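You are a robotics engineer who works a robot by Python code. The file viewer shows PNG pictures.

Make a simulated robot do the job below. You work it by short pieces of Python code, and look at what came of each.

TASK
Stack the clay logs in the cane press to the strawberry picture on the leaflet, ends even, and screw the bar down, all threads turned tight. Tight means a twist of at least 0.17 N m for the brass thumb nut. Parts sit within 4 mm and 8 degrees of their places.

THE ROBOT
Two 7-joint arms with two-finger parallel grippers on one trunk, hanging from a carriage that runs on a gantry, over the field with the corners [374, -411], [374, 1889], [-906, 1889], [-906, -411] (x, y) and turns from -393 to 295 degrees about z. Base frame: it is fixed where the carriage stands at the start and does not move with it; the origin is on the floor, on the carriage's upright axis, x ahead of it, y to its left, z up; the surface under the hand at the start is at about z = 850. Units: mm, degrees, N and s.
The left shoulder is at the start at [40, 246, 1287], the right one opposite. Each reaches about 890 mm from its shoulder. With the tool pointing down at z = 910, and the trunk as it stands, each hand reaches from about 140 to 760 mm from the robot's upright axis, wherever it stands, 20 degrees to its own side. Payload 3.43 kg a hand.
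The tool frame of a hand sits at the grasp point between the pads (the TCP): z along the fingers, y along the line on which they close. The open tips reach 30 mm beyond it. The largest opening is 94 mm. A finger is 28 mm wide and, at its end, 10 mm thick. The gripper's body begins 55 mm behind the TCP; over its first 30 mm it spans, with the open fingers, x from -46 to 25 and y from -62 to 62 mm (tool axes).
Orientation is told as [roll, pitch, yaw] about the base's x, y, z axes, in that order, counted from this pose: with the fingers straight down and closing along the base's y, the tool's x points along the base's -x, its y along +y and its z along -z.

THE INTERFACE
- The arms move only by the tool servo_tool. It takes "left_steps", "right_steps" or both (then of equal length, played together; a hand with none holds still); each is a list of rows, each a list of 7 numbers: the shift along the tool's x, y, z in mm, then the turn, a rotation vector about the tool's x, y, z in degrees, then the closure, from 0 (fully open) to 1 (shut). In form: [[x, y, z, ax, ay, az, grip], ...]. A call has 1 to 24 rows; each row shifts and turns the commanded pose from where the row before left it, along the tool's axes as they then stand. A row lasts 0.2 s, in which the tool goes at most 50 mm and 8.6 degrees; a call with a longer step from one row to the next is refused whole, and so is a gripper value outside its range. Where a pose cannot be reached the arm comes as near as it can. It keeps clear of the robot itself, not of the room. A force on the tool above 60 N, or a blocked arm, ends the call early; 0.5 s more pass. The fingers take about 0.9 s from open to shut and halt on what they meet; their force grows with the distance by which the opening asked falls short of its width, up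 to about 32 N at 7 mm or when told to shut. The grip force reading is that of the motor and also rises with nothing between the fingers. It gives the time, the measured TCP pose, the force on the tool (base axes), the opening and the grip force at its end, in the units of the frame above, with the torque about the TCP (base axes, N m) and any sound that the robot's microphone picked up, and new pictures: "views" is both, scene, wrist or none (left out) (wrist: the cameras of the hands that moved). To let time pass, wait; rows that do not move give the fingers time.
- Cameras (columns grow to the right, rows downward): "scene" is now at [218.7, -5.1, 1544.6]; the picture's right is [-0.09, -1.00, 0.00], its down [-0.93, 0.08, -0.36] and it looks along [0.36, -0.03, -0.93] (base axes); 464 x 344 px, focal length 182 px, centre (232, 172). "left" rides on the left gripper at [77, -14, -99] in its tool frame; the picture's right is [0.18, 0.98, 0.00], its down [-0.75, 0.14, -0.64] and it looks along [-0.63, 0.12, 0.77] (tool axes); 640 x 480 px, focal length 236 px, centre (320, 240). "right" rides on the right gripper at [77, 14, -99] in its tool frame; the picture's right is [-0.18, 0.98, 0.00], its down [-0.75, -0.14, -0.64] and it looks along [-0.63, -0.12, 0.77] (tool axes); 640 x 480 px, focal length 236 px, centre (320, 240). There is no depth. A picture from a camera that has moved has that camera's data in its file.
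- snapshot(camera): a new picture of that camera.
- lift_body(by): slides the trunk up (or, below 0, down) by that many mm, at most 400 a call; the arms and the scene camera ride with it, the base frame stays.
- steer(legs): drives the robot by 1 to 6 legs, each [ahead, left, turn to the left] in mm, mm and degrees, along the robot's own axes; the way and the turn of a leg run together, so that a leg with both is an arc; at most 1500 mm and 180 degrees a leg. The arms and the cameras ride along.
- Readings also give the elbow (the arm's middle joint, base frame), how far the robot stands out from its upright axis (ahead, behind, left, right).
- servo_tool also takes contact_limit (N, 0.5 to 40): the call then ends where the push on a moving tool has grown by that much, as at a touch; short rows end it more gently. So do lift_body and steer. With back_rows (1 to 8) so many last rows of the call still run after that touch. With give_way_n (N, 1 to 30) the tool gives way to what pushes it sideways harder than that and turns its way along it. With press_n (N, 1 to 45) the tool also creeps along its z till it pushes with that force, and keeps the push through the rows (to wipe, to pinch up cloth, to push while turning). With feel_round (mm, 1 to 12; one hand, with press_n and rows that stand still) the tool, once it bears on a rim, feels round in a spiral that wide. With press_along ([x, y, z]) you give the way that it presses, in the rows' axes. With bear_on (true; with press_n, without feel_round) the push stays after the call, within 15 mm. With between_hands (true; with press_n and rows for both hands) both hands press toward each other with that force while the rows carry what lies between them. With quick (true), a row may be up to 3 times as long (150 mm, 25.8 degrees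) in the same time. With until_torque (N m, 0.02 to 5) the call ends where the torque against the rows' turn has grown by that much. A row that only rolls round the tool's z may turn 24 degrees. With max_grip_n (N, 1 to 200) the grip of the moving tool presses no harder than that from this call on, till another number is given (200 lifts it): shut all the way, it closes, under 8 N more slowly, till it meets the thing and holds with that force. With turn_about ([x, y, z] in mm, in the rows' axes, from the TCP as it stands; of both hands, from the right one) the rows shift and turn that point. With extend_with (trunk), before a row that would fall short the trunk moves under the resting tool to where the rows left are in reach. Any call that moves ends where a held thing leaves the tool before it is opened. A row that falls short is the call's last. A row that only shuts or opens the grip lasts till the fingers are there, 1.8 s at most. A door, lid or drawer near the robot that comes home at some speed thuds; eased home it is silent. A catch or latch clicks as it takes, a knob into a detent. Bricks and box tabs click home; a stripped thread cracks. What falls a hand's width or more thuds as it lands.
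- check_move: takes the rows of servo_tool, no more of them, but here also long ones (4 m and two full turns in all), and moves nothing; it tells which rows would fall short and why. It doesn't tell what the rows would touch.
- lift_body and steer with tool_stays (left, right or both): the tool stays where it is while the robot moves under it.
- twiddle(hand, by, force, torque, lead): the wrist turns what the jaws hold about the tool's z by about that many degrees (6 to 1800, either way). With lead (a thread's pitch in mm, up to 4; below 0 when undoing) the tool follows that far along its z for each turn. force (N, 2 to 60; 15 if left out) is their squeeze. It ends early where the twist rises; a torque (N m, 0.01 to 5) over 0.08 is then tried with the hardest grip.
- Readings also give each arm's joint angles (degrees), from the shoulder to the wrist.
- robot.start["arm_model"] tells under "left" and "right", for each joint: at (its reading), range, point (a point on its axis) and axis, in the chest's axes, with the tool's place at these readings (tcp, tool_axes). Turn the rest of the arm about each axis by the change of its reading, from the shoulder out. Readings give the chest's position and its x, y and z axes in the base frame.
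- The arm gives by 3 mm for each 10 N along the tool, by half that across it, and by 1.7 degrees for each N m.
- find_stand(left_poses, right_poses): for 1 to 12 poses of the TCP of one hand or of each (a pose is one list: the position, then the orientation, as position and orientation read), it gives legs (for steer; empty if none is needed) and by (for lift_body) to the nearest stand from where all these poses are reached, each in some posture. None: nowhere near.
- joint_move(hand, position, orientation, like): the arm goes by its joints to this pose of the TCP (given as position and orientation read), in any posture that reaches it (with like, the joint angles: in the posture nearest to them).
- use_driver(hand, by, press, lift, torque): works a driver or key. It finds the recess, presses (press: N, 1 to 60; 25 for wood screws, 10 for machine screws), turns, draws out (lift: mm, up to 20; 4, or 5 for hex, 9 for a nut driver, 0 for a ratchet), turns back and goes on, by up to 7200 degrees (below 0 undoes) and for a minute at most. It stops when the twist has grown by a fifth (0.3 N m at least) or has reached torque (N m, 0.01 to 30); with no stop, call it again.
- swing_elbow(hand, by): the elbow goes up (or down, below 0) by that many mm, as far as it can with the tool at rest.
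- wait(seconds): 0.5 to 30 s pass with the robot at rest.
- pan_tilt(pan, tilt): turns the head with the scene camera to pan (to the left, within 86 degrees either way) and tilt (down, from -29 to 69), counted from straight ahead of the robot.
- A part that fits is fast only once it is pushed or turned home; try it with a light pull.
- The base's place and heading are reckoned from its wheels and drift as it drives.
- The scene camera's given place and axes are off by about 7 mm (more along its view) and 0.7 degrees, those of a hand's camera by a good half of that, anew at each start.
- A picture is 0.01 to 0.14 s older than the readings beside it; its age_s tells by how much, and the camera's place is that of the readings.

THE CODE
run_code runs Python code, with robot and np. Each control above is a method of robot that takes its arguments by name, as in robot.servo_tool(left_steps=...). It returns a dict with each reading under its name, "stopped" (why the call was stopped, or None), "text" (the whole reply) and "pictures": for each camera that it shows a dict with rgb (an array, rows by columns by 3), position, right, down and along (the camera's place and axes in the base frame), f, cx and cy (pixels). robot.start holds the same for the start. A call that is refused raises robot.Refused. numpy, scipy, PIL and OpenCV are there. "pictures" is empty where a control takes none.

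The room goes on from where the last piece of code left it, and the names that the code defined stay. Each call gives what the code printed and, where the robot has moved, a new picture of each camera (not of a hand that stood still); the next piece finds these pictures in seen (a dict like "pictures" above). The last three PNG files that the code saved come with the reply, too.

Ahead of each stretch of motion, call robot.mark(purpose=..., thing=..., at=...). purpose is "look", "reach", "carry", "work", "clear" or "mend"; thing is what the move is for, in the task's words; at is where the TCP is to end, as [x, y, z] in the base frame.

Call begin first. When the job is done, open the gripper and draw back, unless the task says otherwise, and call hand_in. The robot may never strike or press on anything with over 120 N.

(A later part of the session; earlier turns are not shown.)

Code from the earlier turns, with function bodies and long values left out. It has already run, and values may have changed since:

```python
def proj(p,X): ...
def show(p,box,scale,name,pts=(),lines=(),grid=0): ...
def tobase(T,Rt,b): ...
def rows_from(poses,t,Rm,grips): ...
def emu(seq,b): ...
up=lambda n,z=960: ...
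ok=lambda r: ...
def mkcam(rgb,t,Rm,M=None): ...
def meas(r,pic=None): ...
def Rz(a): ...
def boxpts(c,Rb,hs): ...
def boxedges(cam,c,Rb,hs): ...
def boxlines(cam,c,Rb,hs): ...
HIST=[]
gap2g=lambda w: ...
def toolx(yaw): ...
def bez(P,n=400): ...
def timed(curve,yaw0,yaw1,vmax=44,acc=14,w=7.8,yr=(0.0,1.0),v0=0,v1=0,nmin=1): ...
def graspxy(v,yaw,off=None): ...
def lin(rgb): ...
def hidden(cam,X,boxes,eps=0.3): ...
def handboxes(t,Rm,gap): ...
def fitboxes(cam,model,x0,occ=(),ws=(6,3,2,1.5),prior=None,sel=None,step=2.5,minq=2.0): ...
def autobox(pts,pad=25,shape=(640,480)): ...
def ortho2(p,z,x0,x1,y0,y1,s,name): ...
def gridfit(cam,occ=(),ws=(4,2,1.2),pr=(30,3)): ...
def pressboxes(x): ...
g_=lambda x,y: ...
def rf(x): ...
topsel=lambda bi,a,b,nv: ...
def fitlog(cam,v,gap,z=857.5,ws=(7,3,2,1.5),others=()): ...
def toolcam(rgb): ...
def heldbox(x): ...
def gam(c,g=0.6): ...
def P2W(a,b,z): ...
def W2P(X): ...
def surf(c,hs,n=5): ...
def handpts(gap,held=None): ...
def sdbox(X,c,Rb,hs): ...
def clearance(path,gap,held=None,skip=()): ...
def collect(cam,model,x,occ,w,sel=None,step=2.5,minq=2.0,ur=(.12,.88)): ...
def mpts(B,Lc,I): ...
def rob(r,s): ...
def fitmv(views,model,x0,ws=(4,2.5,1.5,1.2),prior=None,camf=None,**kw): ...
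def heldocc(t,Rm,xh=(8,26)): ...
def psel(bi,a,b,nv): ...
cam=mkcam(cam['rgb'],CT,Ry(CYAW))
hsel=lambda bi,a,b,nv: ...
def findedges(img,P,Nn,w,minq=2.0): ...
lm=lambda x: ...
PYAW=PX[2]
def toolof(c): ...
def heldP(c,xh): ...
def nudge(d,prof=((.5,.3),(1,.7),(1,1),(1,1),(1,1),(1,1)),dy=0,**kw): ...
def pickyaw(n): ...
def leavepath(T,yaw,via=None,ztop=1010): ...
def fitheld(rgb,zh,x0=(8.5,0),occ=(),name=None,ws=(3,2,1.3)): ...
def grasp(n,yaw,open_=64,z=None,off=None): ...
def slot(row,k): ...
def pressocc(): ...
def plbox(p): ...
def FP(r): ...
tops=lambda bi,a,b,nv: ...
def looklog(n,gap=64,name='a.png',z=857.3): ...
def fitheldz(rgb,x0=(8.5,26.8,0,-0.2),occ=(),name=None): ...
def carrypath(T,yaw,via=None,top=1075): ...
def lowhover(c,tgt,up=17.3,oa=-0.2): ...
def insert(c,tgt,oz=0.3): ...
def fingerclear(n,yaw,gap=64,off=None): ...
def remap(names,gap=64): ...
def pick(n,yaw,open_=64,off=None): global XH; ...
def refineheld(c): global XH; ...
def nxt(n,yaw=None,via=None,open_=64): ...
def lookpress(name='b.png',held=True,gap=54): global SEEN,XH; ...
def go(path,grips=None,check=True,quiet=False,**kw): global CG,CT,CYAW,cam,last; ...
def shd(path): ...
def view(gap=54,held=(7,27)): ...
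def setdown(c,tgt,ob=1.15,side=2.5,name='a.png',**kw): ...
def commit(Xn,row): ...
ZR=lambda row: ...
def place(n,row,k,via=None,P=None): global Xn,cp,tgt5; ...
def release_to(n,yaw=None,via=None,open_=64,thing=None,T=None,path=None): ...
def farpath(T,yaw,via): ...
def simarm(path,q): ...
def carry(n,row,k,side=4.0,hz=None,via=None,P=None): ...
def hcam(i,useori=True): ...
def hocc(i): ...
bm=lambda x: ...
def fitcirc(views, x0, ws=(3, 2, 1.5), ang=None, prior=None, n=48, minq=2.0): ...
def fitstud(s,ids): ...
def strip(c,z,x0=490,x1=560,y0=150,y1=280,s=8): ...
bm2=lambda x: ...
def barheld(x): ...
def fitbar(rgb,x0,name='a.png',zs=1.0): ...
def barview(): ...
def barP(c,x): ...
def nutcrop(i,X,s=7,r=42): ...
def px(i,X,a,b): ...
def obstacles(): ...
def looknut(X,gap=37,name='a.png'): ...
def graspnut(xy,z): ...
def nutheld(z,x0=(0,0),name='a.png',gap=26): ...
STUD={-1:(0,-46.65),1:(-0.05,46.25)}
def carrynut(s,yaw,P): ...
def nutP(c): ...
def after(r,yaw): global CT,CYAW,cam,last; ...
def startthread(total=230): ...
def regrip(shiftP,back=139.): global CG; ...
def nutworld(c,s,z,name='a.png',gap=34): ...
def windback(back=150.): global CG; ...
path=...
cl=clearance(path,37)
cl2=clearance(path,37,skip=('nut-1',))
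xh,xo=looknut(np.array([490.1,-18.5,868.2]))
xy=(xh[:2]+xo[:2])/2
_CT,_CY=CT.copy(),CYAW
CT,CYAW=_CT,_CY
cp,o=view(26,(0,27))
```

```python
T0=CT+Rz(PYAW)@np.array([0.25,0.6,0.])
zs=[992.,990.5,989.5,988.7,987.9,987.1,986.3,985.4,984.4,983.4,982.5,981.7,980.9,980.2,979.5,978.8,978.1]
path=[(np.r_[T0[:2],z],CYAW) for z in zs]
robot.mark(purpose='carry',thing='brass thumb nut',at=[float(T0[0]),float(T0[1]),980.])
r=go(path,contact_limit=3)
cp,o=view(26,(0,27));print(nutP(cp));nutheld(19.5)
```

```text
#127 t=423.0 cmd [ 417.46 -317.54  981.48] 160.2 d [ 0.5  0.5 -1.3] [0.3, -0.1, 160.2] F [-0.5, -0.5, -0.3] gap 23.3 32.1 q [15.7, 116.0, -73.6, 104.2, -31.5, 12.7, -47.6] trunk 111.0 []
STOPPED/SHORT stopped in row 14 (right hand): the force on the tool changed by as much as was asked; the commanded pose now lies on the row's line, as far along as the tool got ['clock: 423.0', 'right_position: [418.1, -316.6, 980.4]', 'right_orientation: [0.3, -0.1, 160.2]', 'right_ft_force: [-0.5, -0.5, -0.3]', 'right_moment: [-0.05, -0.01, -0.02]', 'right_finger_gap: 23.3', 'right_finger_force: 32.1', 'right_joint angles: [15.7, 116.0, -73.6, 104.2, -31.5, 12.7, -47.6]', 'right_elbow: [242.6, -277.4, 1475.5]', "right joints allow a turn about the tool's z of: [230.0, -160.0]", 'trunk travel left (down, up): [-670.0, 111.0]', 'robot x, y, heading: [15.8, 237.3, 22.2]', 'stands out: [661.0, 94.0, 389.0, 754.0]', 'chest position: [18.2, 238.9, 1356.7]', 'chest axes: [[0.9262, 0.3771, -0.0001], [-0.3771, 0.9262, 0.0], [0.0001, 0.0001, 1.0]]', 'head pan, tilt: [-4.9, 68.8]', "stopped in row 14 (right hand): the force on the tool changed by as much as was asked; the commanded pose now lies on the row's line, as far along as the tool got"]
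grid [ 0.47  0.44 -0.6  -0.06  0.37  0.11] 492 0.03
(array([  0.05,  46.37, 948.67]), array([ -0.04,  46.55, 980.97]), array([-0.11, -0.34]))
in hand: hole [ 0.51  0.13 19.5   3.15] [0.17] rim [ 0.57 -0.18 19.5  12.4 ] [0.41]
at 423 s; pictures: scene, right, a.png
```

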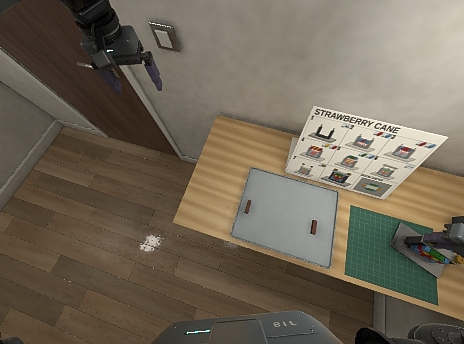

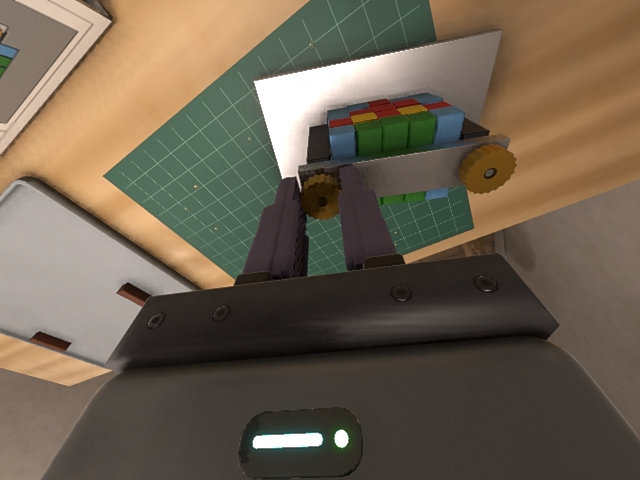

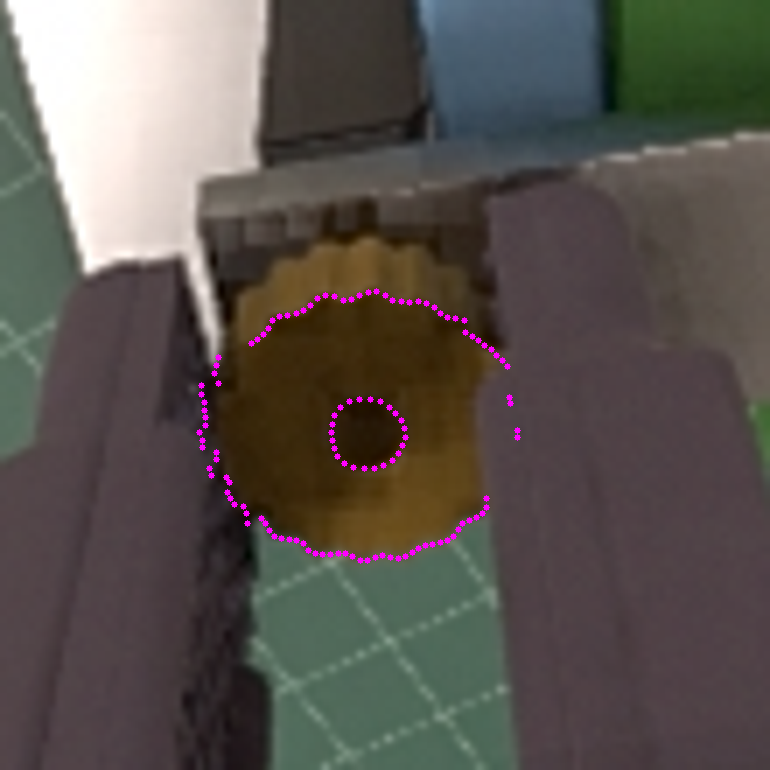

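```python
XN=np.array([0.3,0,19.8]);z_before=W2P(toolof(cp)[0])[2]
robot.mark(purpose='work',thing='brass thumb nut',at=P2W(*STUD[1],979.5).tolist())
r,tot=startthread(222);after(r,CYAW-tot)
cp,o=view(26,(0,27));print(nutP(cp),'sank',z_before-W2P(toolof(cp)[0])[2]);nutheld(19.8)
```

```text
['clock: 426.4', 'right_position: [417.6, -317.0, 979.4]', 'right_orientation: [-0.1, 0.2, -62.1]', 'right_ft_force: [0.3, -0.5, 2.4]', 'right_moment: [0.05, -0.01, -0.01]', 'right_finger_gap: 23.3', 'right_finger_force: 32.2', 'right_joint angles: [48.1, 113.5, -89.9, 102.2, -48.9, 7.6, 165.8]', 'right_elbow: [195.6, -301.6, 1430.1]', "right joints allow a turn about the tool's z of: [10.0, -360.0]", 'trunk travel left (down, up): [-670.0, 111.0]']
grid [ 0.32 -1.01  0.41  0.14  0.08 -0.26] 471 0.02
(array([ -0.43,  46.7 , 947.75]), array([ -0.1 ,  46.48, 980.35]), array([-0.17,  0.04])) sank 0.6245112885445678
in hand: hole [ 0.25  0.02 19.8   3.24] [0.05] rim [ 0.26  0.09 19.8  12.45] [0.43]
at 426 s; pictures: scene, right, a.png
```

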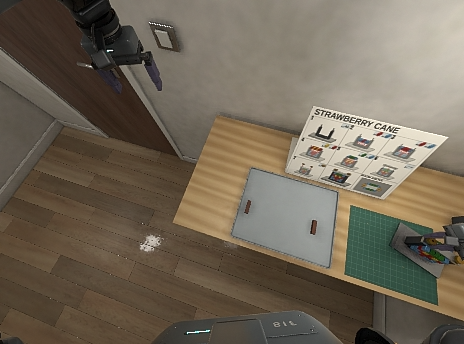

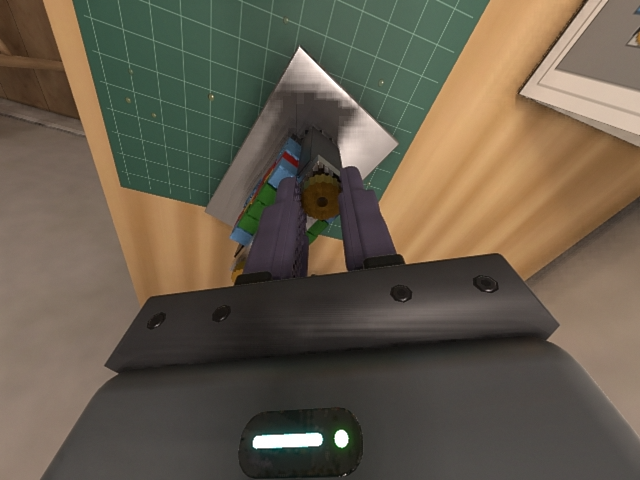

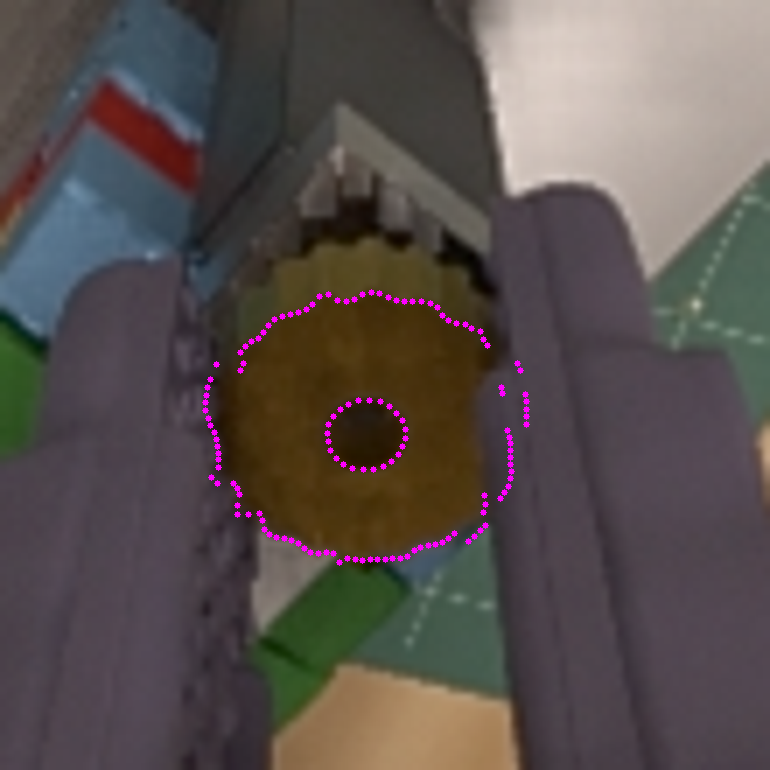

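```python
r=regrip([0.05,-0.2,1.6],back=142.)
cp,o=view(34,(0,27));print(W2P(toolof(cp)[0]));nutworld(cp,1,960.3)
```

```text
['clock: 429.1', 'right_position: [417.9, -316.5, 979.6]', 'right_orientation: [0.1, 0.0, 80.6]', 'right_ft_force: [0.8, 0.6, -1.0]', 'right_moment: [0.02, 0.0, 0.0]', 'right_finger_gap: 34.7', 'right_finger_force: 0.0', 'right_joint angles: [24.8, 115.0, -77.9, 103.7, -36.6, 11.8, 29.3]', 'right_elbow: [228.8, -286.4, 1464.4]', "right joints allow a turn about the tool's z of: [150.0, -240.0]", 'trunk travel left (down, up): [-670.0, 111.0]']
grid [ 0.37 -1.02 -0.28 -0.02  0.13  0.05] 678 0.05
[  0.21  46.94 980.51]
nut top z: hole [960.02   3.23] [0.09] rim [960.54  12.5 ] [0.32]
at 429 s; pictures: scene, right, a.png
```

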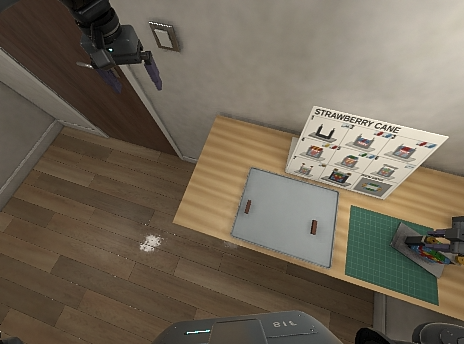

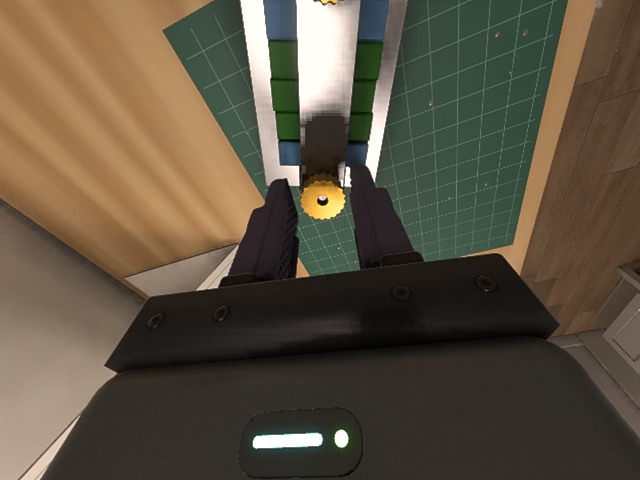

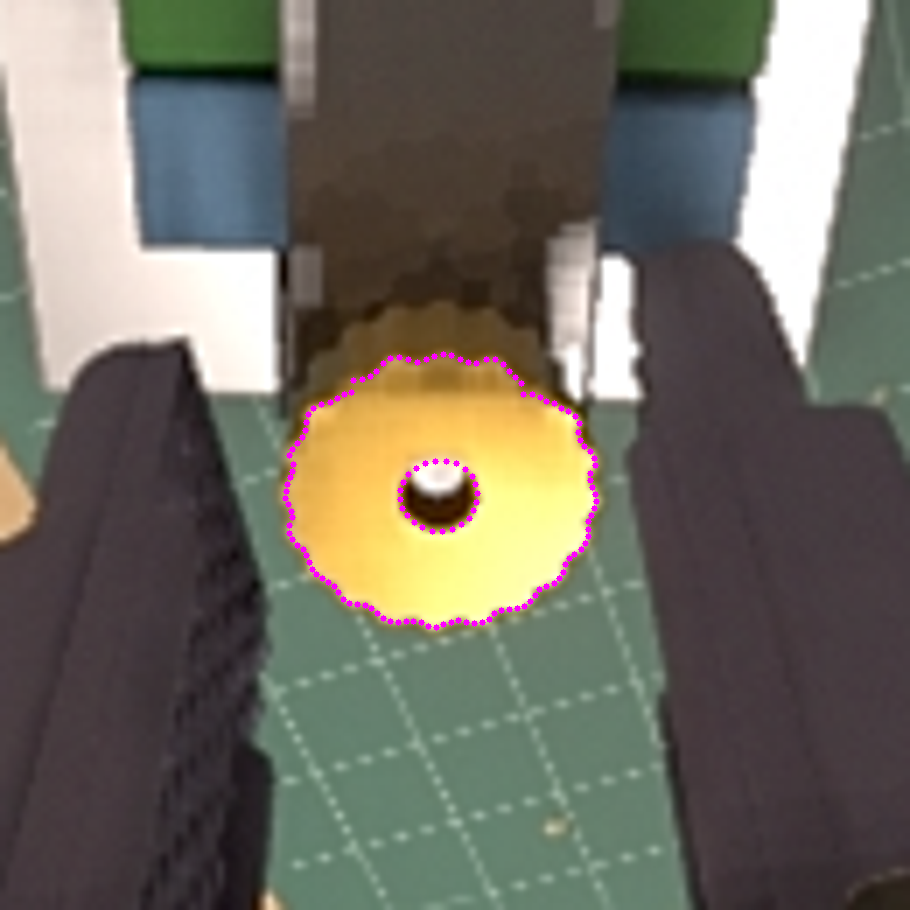

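```python
robot.mark(purpose='work',thing='brass thumb nut',at=P2W(*STUD[1],976.5).tolist())
r=robot.twiddle(hand='right',by=1800,force=15,torque=0.25,lead=1.0);after(r,CYAW)
cp,o=view(37,(0,27));print(W2P(toolof(cp)[0]));nutworld(cp,1,957.,gap=37)
```

```text
['clock: 497.4', 'right_position: [417.6, -316.8, 976.4]', 'right_orientation: [0.5, 0.4, -50.1]', 'right_ft_force: [-0.3, 0.4, 0.3]', 'right_mean force: [0.26, 0.0, 0.2]', 'right_moment: [-0.01, -0.02, 0.01]', 'right_finger_gap: 36.4', 'right_finger_force: 0.1', 'right_joint angles: [35.1, 113.9, -83.7, 102.7, -41.3, 10.6, 156.8]', 'right_elbow: [209.9, -294.7, 1447.1]', 'trunk travel left (down, up): [-668.0, 113.0]', 'fingers rolled: 1210.0', 'strokes: 8']
grid [-0.46 -1.68  0.02  0.54  0.38  0.1 ] 457 0.01
[ -0.43  46.35 976.96]
nut top z: hole [957.37   2.84] [0.23] rim [956.27  12.56] [0.39]
at 497 s; pictures: scene, right, a.png
```

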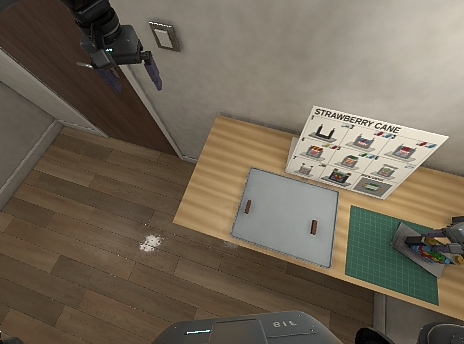

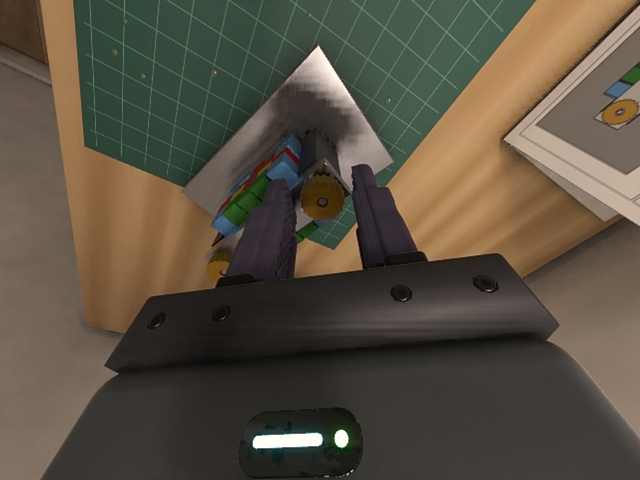

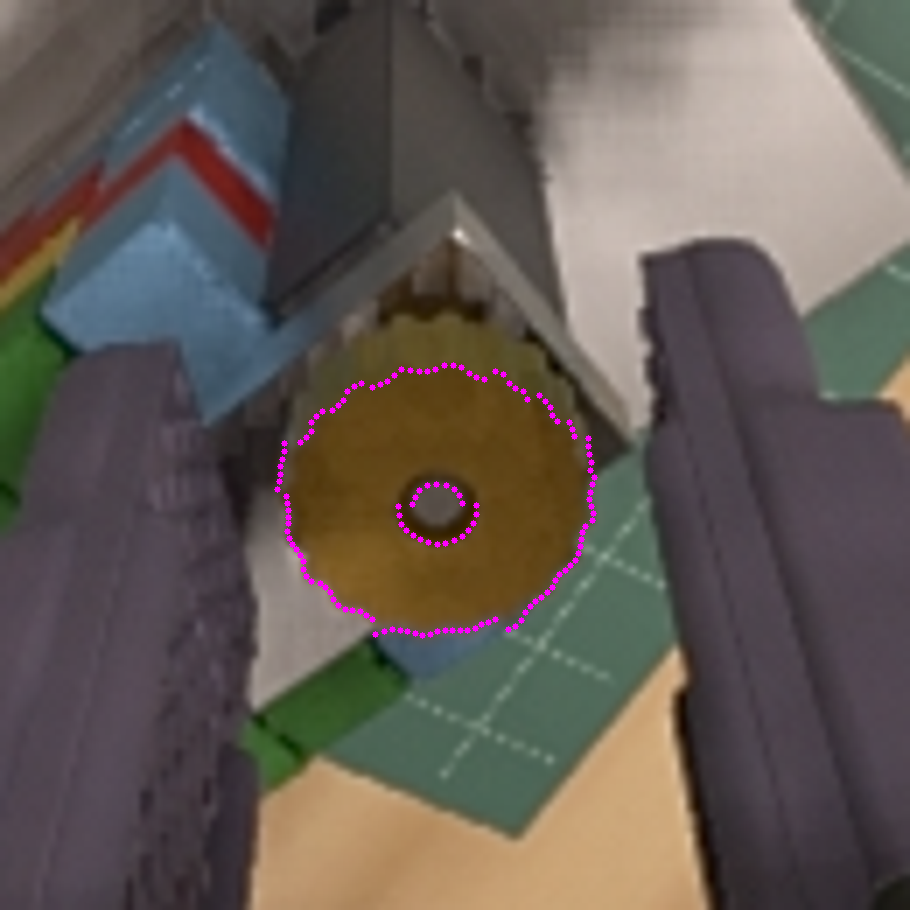

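```python
print(r['stopped']);print(r['text']);print('-----');print(HIST[123]['r']['text']);print('-----');print(HIST[121]['r']['text'])
```

```text
None
clock: 497.4
left_position: [500.9, 659.6, 1282.0]
left_orientation: [0.0, 0.0, 22.2]
left_ft_force: [-0.3, -0.5, -0.8]
left_mean force: [-0.03, -0.08, -0.08]
left_moment: [-0.03, -0.01, 0.0]
left_finger_gap: 94.1
left_finger_force: 0.1
left_joint angles: [125.1, 13.8, -128.4, 61.2, -83.5, 43.1, 128.1]
left_elbow: [203.1, 642.6, 1532.1]
right_position: [417.6, -316.8, 976.4]
right_orientation: [0.5, 0.4, -50.1]
right_ft_force: [-0.3, 0.4, 0.3]
right_mean force: [0.26, 0.0, 0.2]
right_moment: [-0.01, -0.02, 0.01]
right_finger_gap: 36.4
right_finger_force: 0.1
right_joint angles: [35.1, 113.9, -83.7, 102.7, -41.3, 10.6, 156.8]
right_elbow: [209.9, -294.7, 1447.1]
trunk travel left (down, up): [-668.0, 113.0]
robot x, y, heading: [15.8, 237.3, 22.2]
stands out: [661.0, 94.0, 388.0, 715.0]
chest position: [16.2, 238.8, 1355.2]
chest axes: [[0.9261, 0.3772, 0.0], [-0.3772, 0.9261, 0.0], [0.0, 0.0, 1.0]]
head pan, tilt: [-4.9, 68.8]
fingers rolled: 1210.0
strokes: 8
-----
clock: 411.2
left_position: [500.9, 659.7, 1282.0]
left_orientation: [0.0, 0.0, 22.2]
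left_ft_force: [-0.6, 0.4, 0.1]
left_mean force: [0.09, 0.29, 0.14]
left_moment: [0.0, 0.0, -0.01]
left_finger_gap: 94.1
left_finger_force: 0.1
left_joint angles: [124.9, 14.0, -128.3, 61.5, -83.3, 42.7, 128.4]
left_elbow: [203.5, 642.9, 1531.2]
right_position: [383.4, -404.9, 975.8]
right_orientation: [0.2, 0.1, 99.4]
right_ft_force: [0.6, -0.1, -0.1]
right_mean force: [-0.15, -0.01, -0.14]
right_moment: [-0.01, 0.02, -0.03]
right_finger_gap: 37.2
right_finger_force: 0.1
right_joint angles: [9.3, 115.6, -82.7, 92.6, -17.3, 22.7, 9.0]
right_elbow: [253.2, -275.5, 1475.8]
trunk travel left (down, up): [-671.0, 110.0]
robot x, y, heading: [15.8, 237.3, 22.2]
stands out: [661.0, 94.0, 389.0, 833.0]
chest position: [17.1, 238.8, 1357.2]
chest axes: [[0.9261, 0.3772, 0.0], [-0.3772, 0.9261, 0.0], [0.0, 0.0, 1.0]]
head pan, tilt: [-4.9, 68.8]
fingers rolled: 204.0
strokes: 4
stopped: the twist at the wrist rose to the torque asked for
-----
clock: 384.7
left_position: [500.9, 659.7, 1282.0]
left_orientation: [0.0, 0.0, 22.2]
left_ft_force: [0.0, -0.2, 0.2]
left_mean force: [-0.12, 0.0, -0.09]
left_moment: [0.02, 0.01, 0.0]
left_finger_gap: 94.1
left_finger_force: 0.1
left_joint angles: [124.9, 14.0, -128.3, 61.5, -83.3, 42.7, 128.4]
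left_elbow: [203.5, 642.9, 1531.2]
right_position: [383.2, -404.6, 976.3]
right_orientation: [0.1, 0.0, -80.7]
right_ft_force: [0.1, 0.0, -0.4]
right_mean force: [0.07, 0.2, 0.14]
right_moment: [-0.01, -0.01, 0.01]
right_finger_gap: 37.0
right_finger_force: 0.0
right_joint angles: [51.8, 115.2, -99.3, 89.9, -45.2, 15.2, 172.5]
right_elbow: [180.4, -308.8, 1428.2]
trunk travel left (down, up): [-670.0, 111.0]
robot x, y, heading: [15.8, 237.3, 22.2]
stands out: [661.0, 135.0, 389.0, 783.0]
chest position: [17.1, 238.8, 1357.2]
chest axes: [[0.9261, 0.3772, 0.0], [-0.3772, 0.9261, 0.0], [0.0, 0.0, 1.0]]
head pan, tilt: [-4.9, 68.8]
fingers rolled: 1050.0
strokes: 7
at 497 s; pictures: none, as the robot has not moved
```

```python
robot.mark(purpose='work',thing='brass thumb nut',at=P2W(*STUD[1],976.3).tolist())
windback()
r=robot.twiddle(hand='right',by=900,force=15,torque=0.25,lead=1.0);after(r,CYAW)
cp,o=view(37,(0,27));print(W2P(toolof(cp)[0]));nutworld(cp,1,956.4,gap=37)
```

```text
['clock: 499.3', 'right_position: [417.8, -317.0, 976.3]', 'right_orientation: [-0.1, -0.3, 100.4]', 'right_ft_force: [0.4, 0.0, -0.6]', 'right_moment: [-0.01, -0.02, -0.02]', 'right_finger_gap: 36.4', 'right_finger_force: 0.0', 'right_joint angles: [8.4, 116.8, -71.0, 104.1, -25.9, 14.2, 14.4]', 'right_elbow: [259.2, -268.4, 1482.4]', "right joints allow a turn about the tool's z of: [170.0, -220.0]", 'trunk travel left (down, up): [-668.0, 113.0]']
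['clock: 512.5', 'right_position: [417.9, -318.2, 975.8]', 'right_orientation: [0.0, -0.7, 101.0]', 'right_ft_force: [-0.4, 0.0, 0.6]', 'right_mean force: [0.0, 0.14, -0.01]', 'right_moment: [-0.02, 0.02, 0.01]', 'right_finger_gap: 38.5', 'right_finger_force: 0.0', 'right_joint angles: [8.6, 116.6, -71.1, 103.7, -26.0, 14.6, 13.6]', 'right_elbow: [260.0, -268.7, 1479.6]', 'trunk travel left (down, up): [-668.0, 113.0]', 'fingers rolled: 52.0', 'strokes: 2', 'stopped: the twist at the wrist rose to the torque asked for']
grid [ 0.87 -0.79 -1.21 -0.5   0.28 -0.01] 533 0.08
[  0.33  46.   976.32]
nut top z: hole [957.85   2.77] [0.23] rim [957.14  12.64] [0.3]
at 513 s; pictures: scene, right, a.png
```

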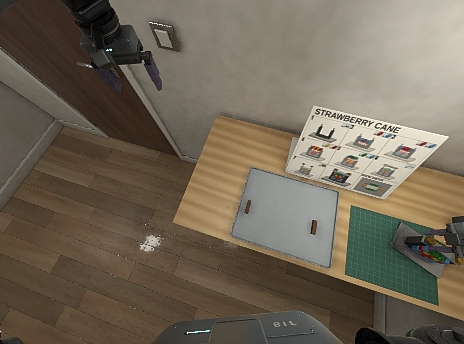

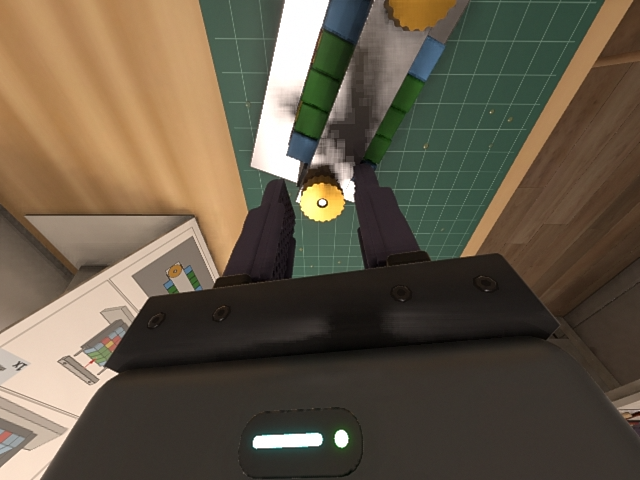

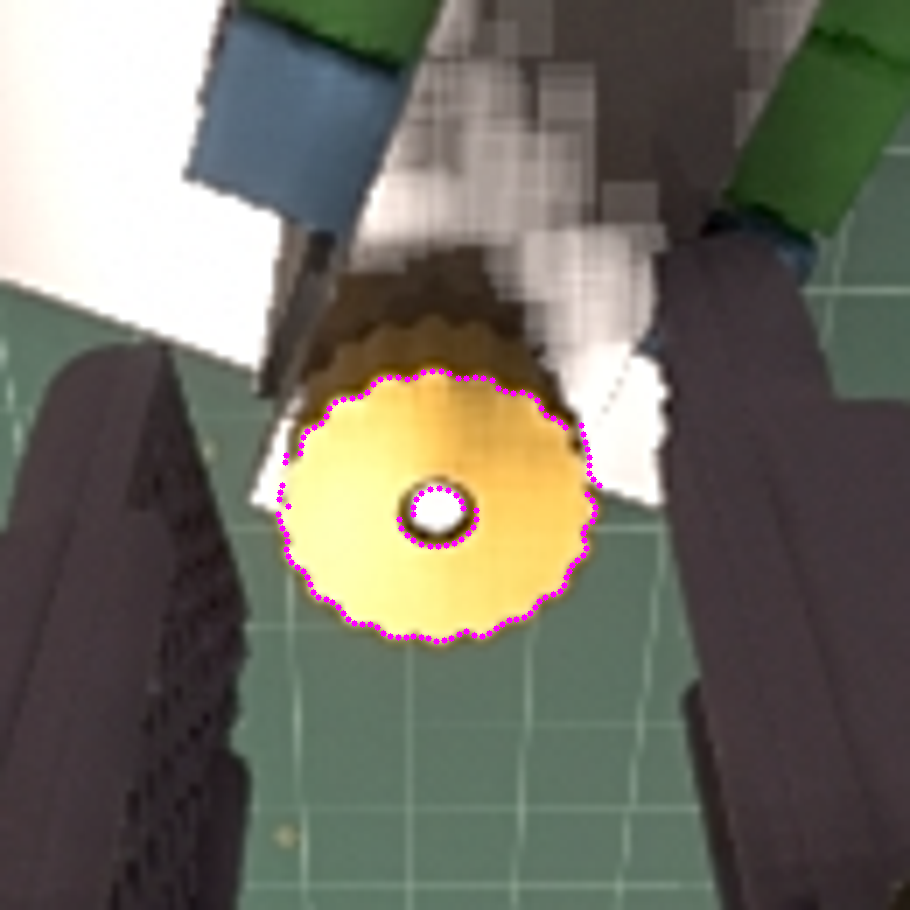

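```python
CT=toolof(cp)[0]+[0,0,0.3];CG=gap2g(38);NUTS=[-1,1]
T=P2W(-115,45,1075.)
path=timed(bez([CT,CT+[0,0,35],CT+[0,0,60],CT+[-25,10,90],T]),CYAW,CYAW,vmax=36)
n=len(path);grips=[CG if p[0][2]<1000 else 0.0 for p in path]
k=[i for i,g in enumerate(grips) if g==0.0]
for j,i in enumerate(k): grips[i]=CG*max(0,1-(j+1)/max(1,len(k)-1))
cl=clearance(path,38);print(n,cl,shd(path),np.round(grips,2))
assert min(v for k_,v in cl.items() if k_!='nut1')>3 and cl['nut1']>0.5 and shd(path)>298
robot.mark(purpose='clear',thing='brass thumb nut',at=T.tolist())
r=go(path,grips)
u,v=proj(cam,P2W(0,0,915));print(u,v)
show(gam(cam,.8),(int(max(0,u-90)),int(max(0,v-90)),int(max(0,u-90))+180,int(max(0,v-90))+180),5,'a.png')
```

```text
8 {'post1': 14.3, 'stud1': 14.6, 'stack': 15.2, 'bar': 5.4, 'nut1': 2.5} 357 [0.6 0.5 0.4 0.3 0.2 0.1 0.  0. ]
#133 t=514.6 cmd [ 309.67 -277.72 1075.  ] 101.0 d [-0.32 -0.86  0.4 ] [-0.2, -0.4, 101.4] F [-0.1, -1.1, -0.1] gap 94.0 0.0 q [17.0, 141.4, -83.8, 129.0, -21.1, 13.5, 10.9] trunk 113.0 []
206.22884162185508 16.823948656281516
at 515 s; pictures: scene, right, a.png
```

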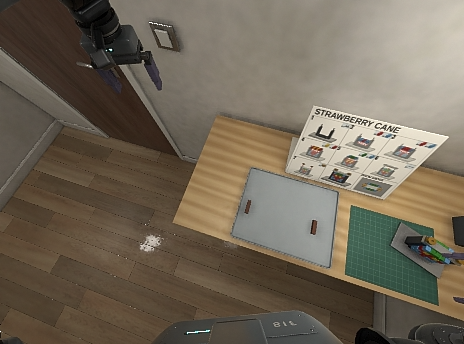

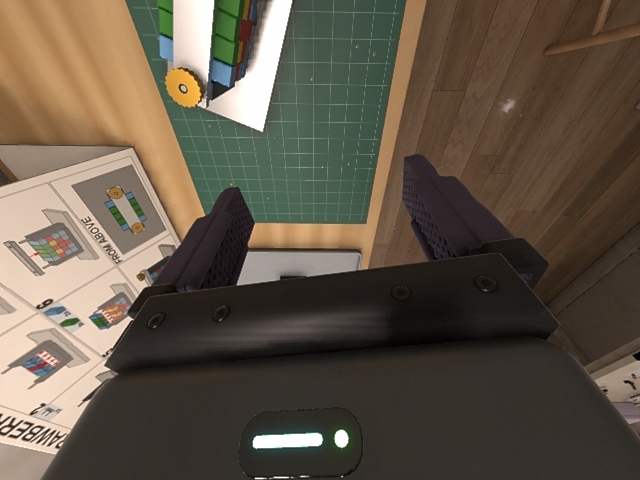

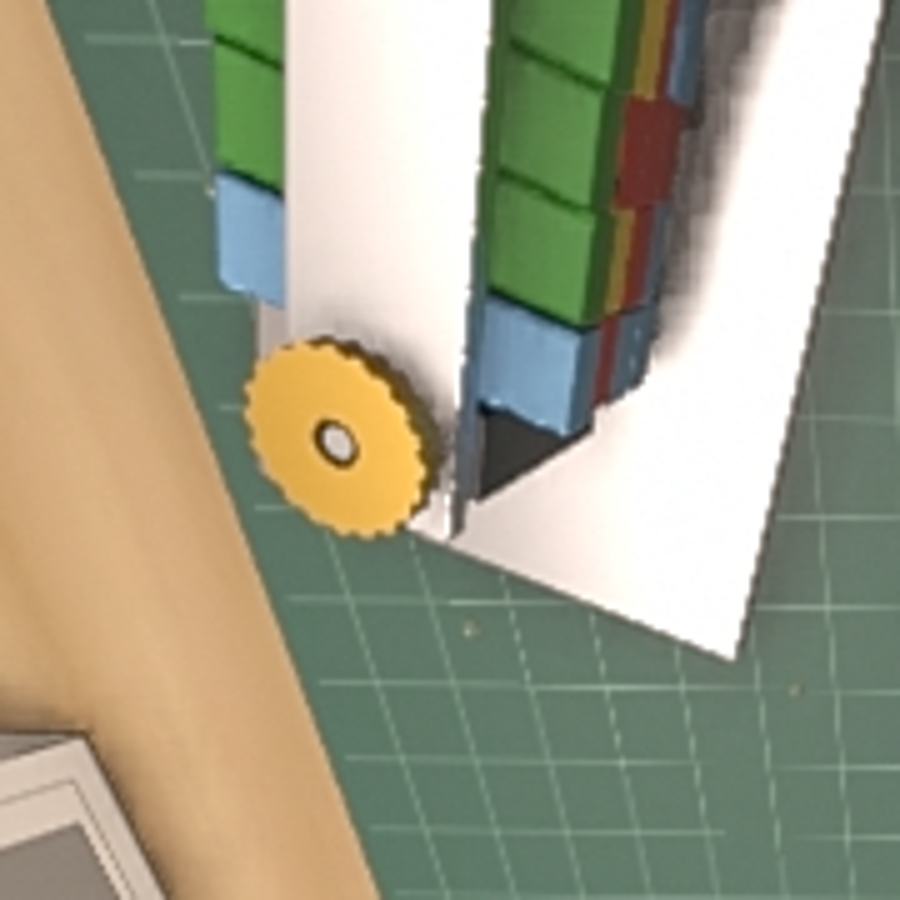

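```python
from PIL import Image
s=robot.snapshot(camera='scene')['pictures']['scene']['rgb']
Image.fromarray(s[185:310,335:464]).resize((129*7,125*7),Image.BICUBIC).save('a.png')
A=HIST[123]['pic']['rgb'][165:240,285:360];B=HIST[132]['pic']['rgb'][165:240,285:360]
Image.fromarray(np.hstack([A,B])).resize((150*7,75*7),Image.BICUBIC).save('b.png')
C=HIST[126]['pic']['rgb'][70:220,280:520]
Image.fromarray(C).resize((240*4,150*4),Image.BICUBIC).save('c.png')
# left nut position relative to mat grid now
try:
    cp,o=view(94,(0,27));X=P2W(*STUD[1],956.4)
    xo,m2,Q2=fitcirc([(cp,o)],np.r_[X,12.55],ws=(3,2),n=120,prior=lambda x:[(x[2]-956.4)*30]);print(W2P(xo[:3]),xo[3],m2)
except Exception as e: print(e)
```

```text
grid [-0.4  -1.77  0.18 -0.42  0.2  -0.65] 704 0.11
[ -0.19  46.66 956.4 ] 12.670491671254675 [0.29]
at 515 s; pictures: a.png, b.png, c.png
```

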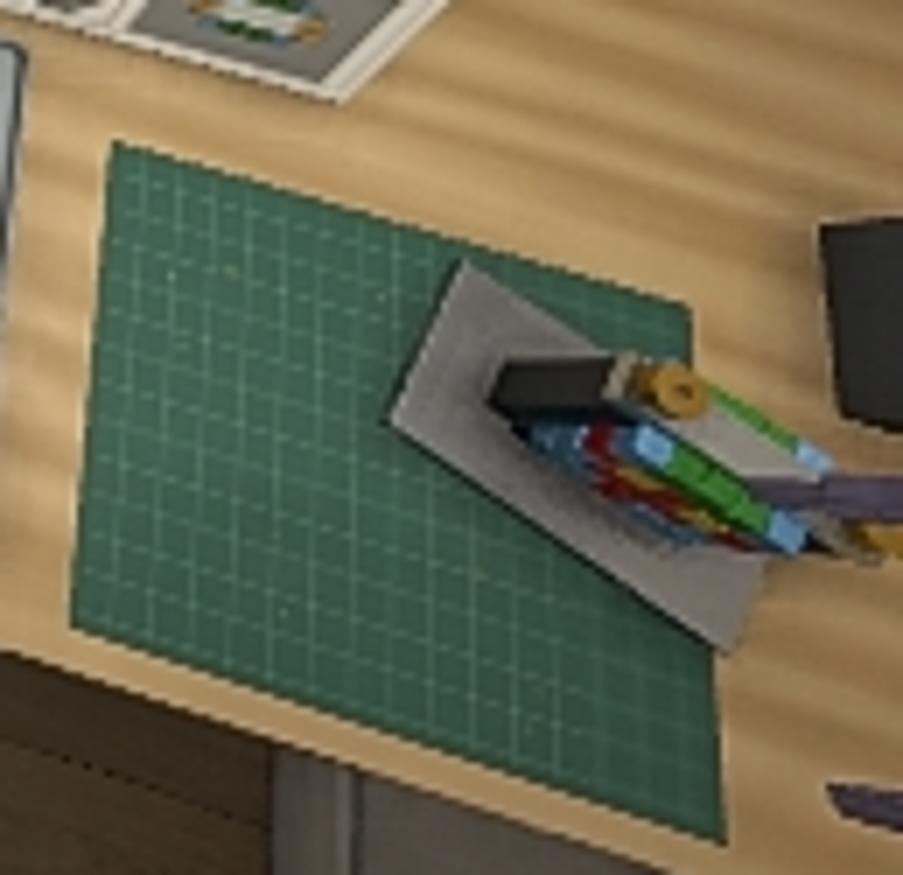

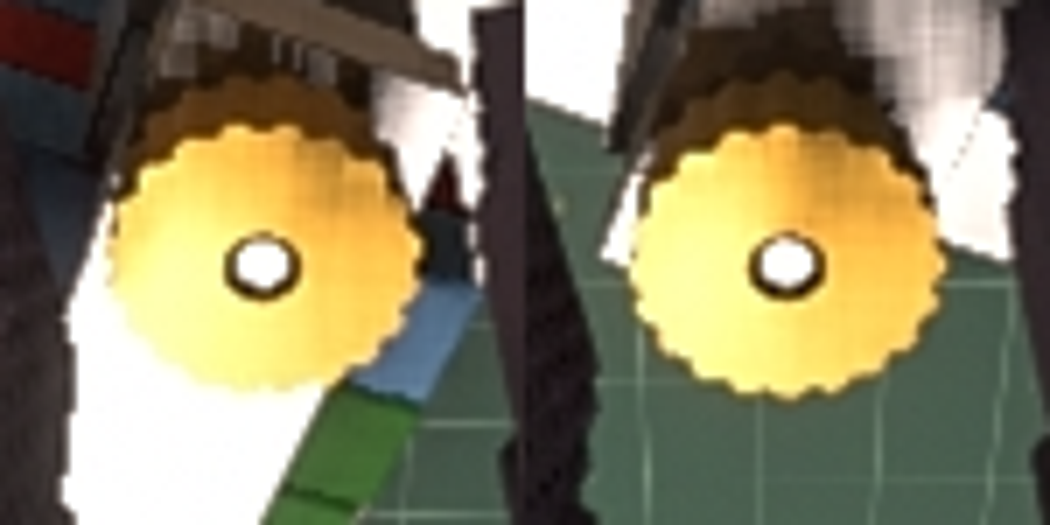

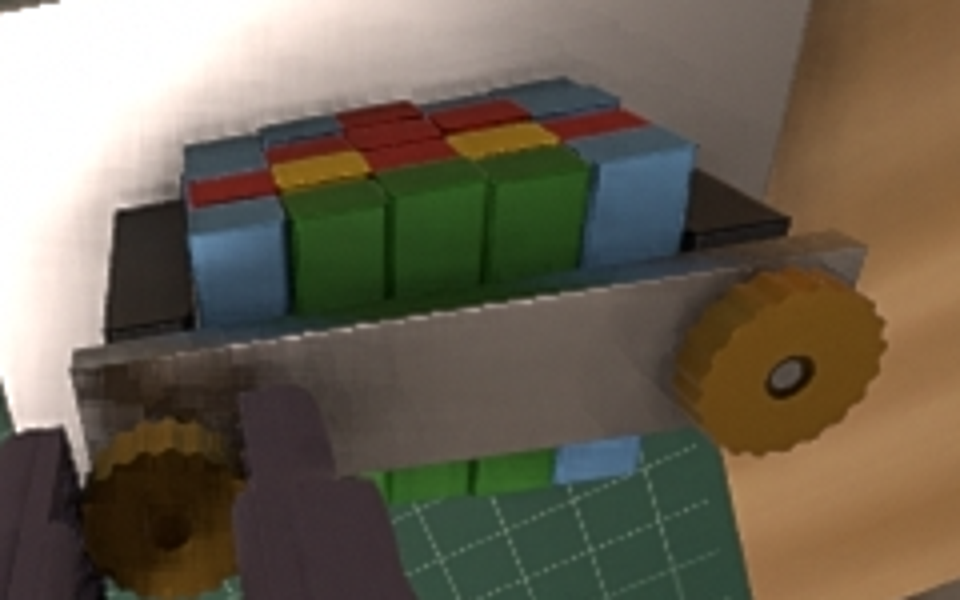

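Request:
hand_in()

```text
Handed in.
```

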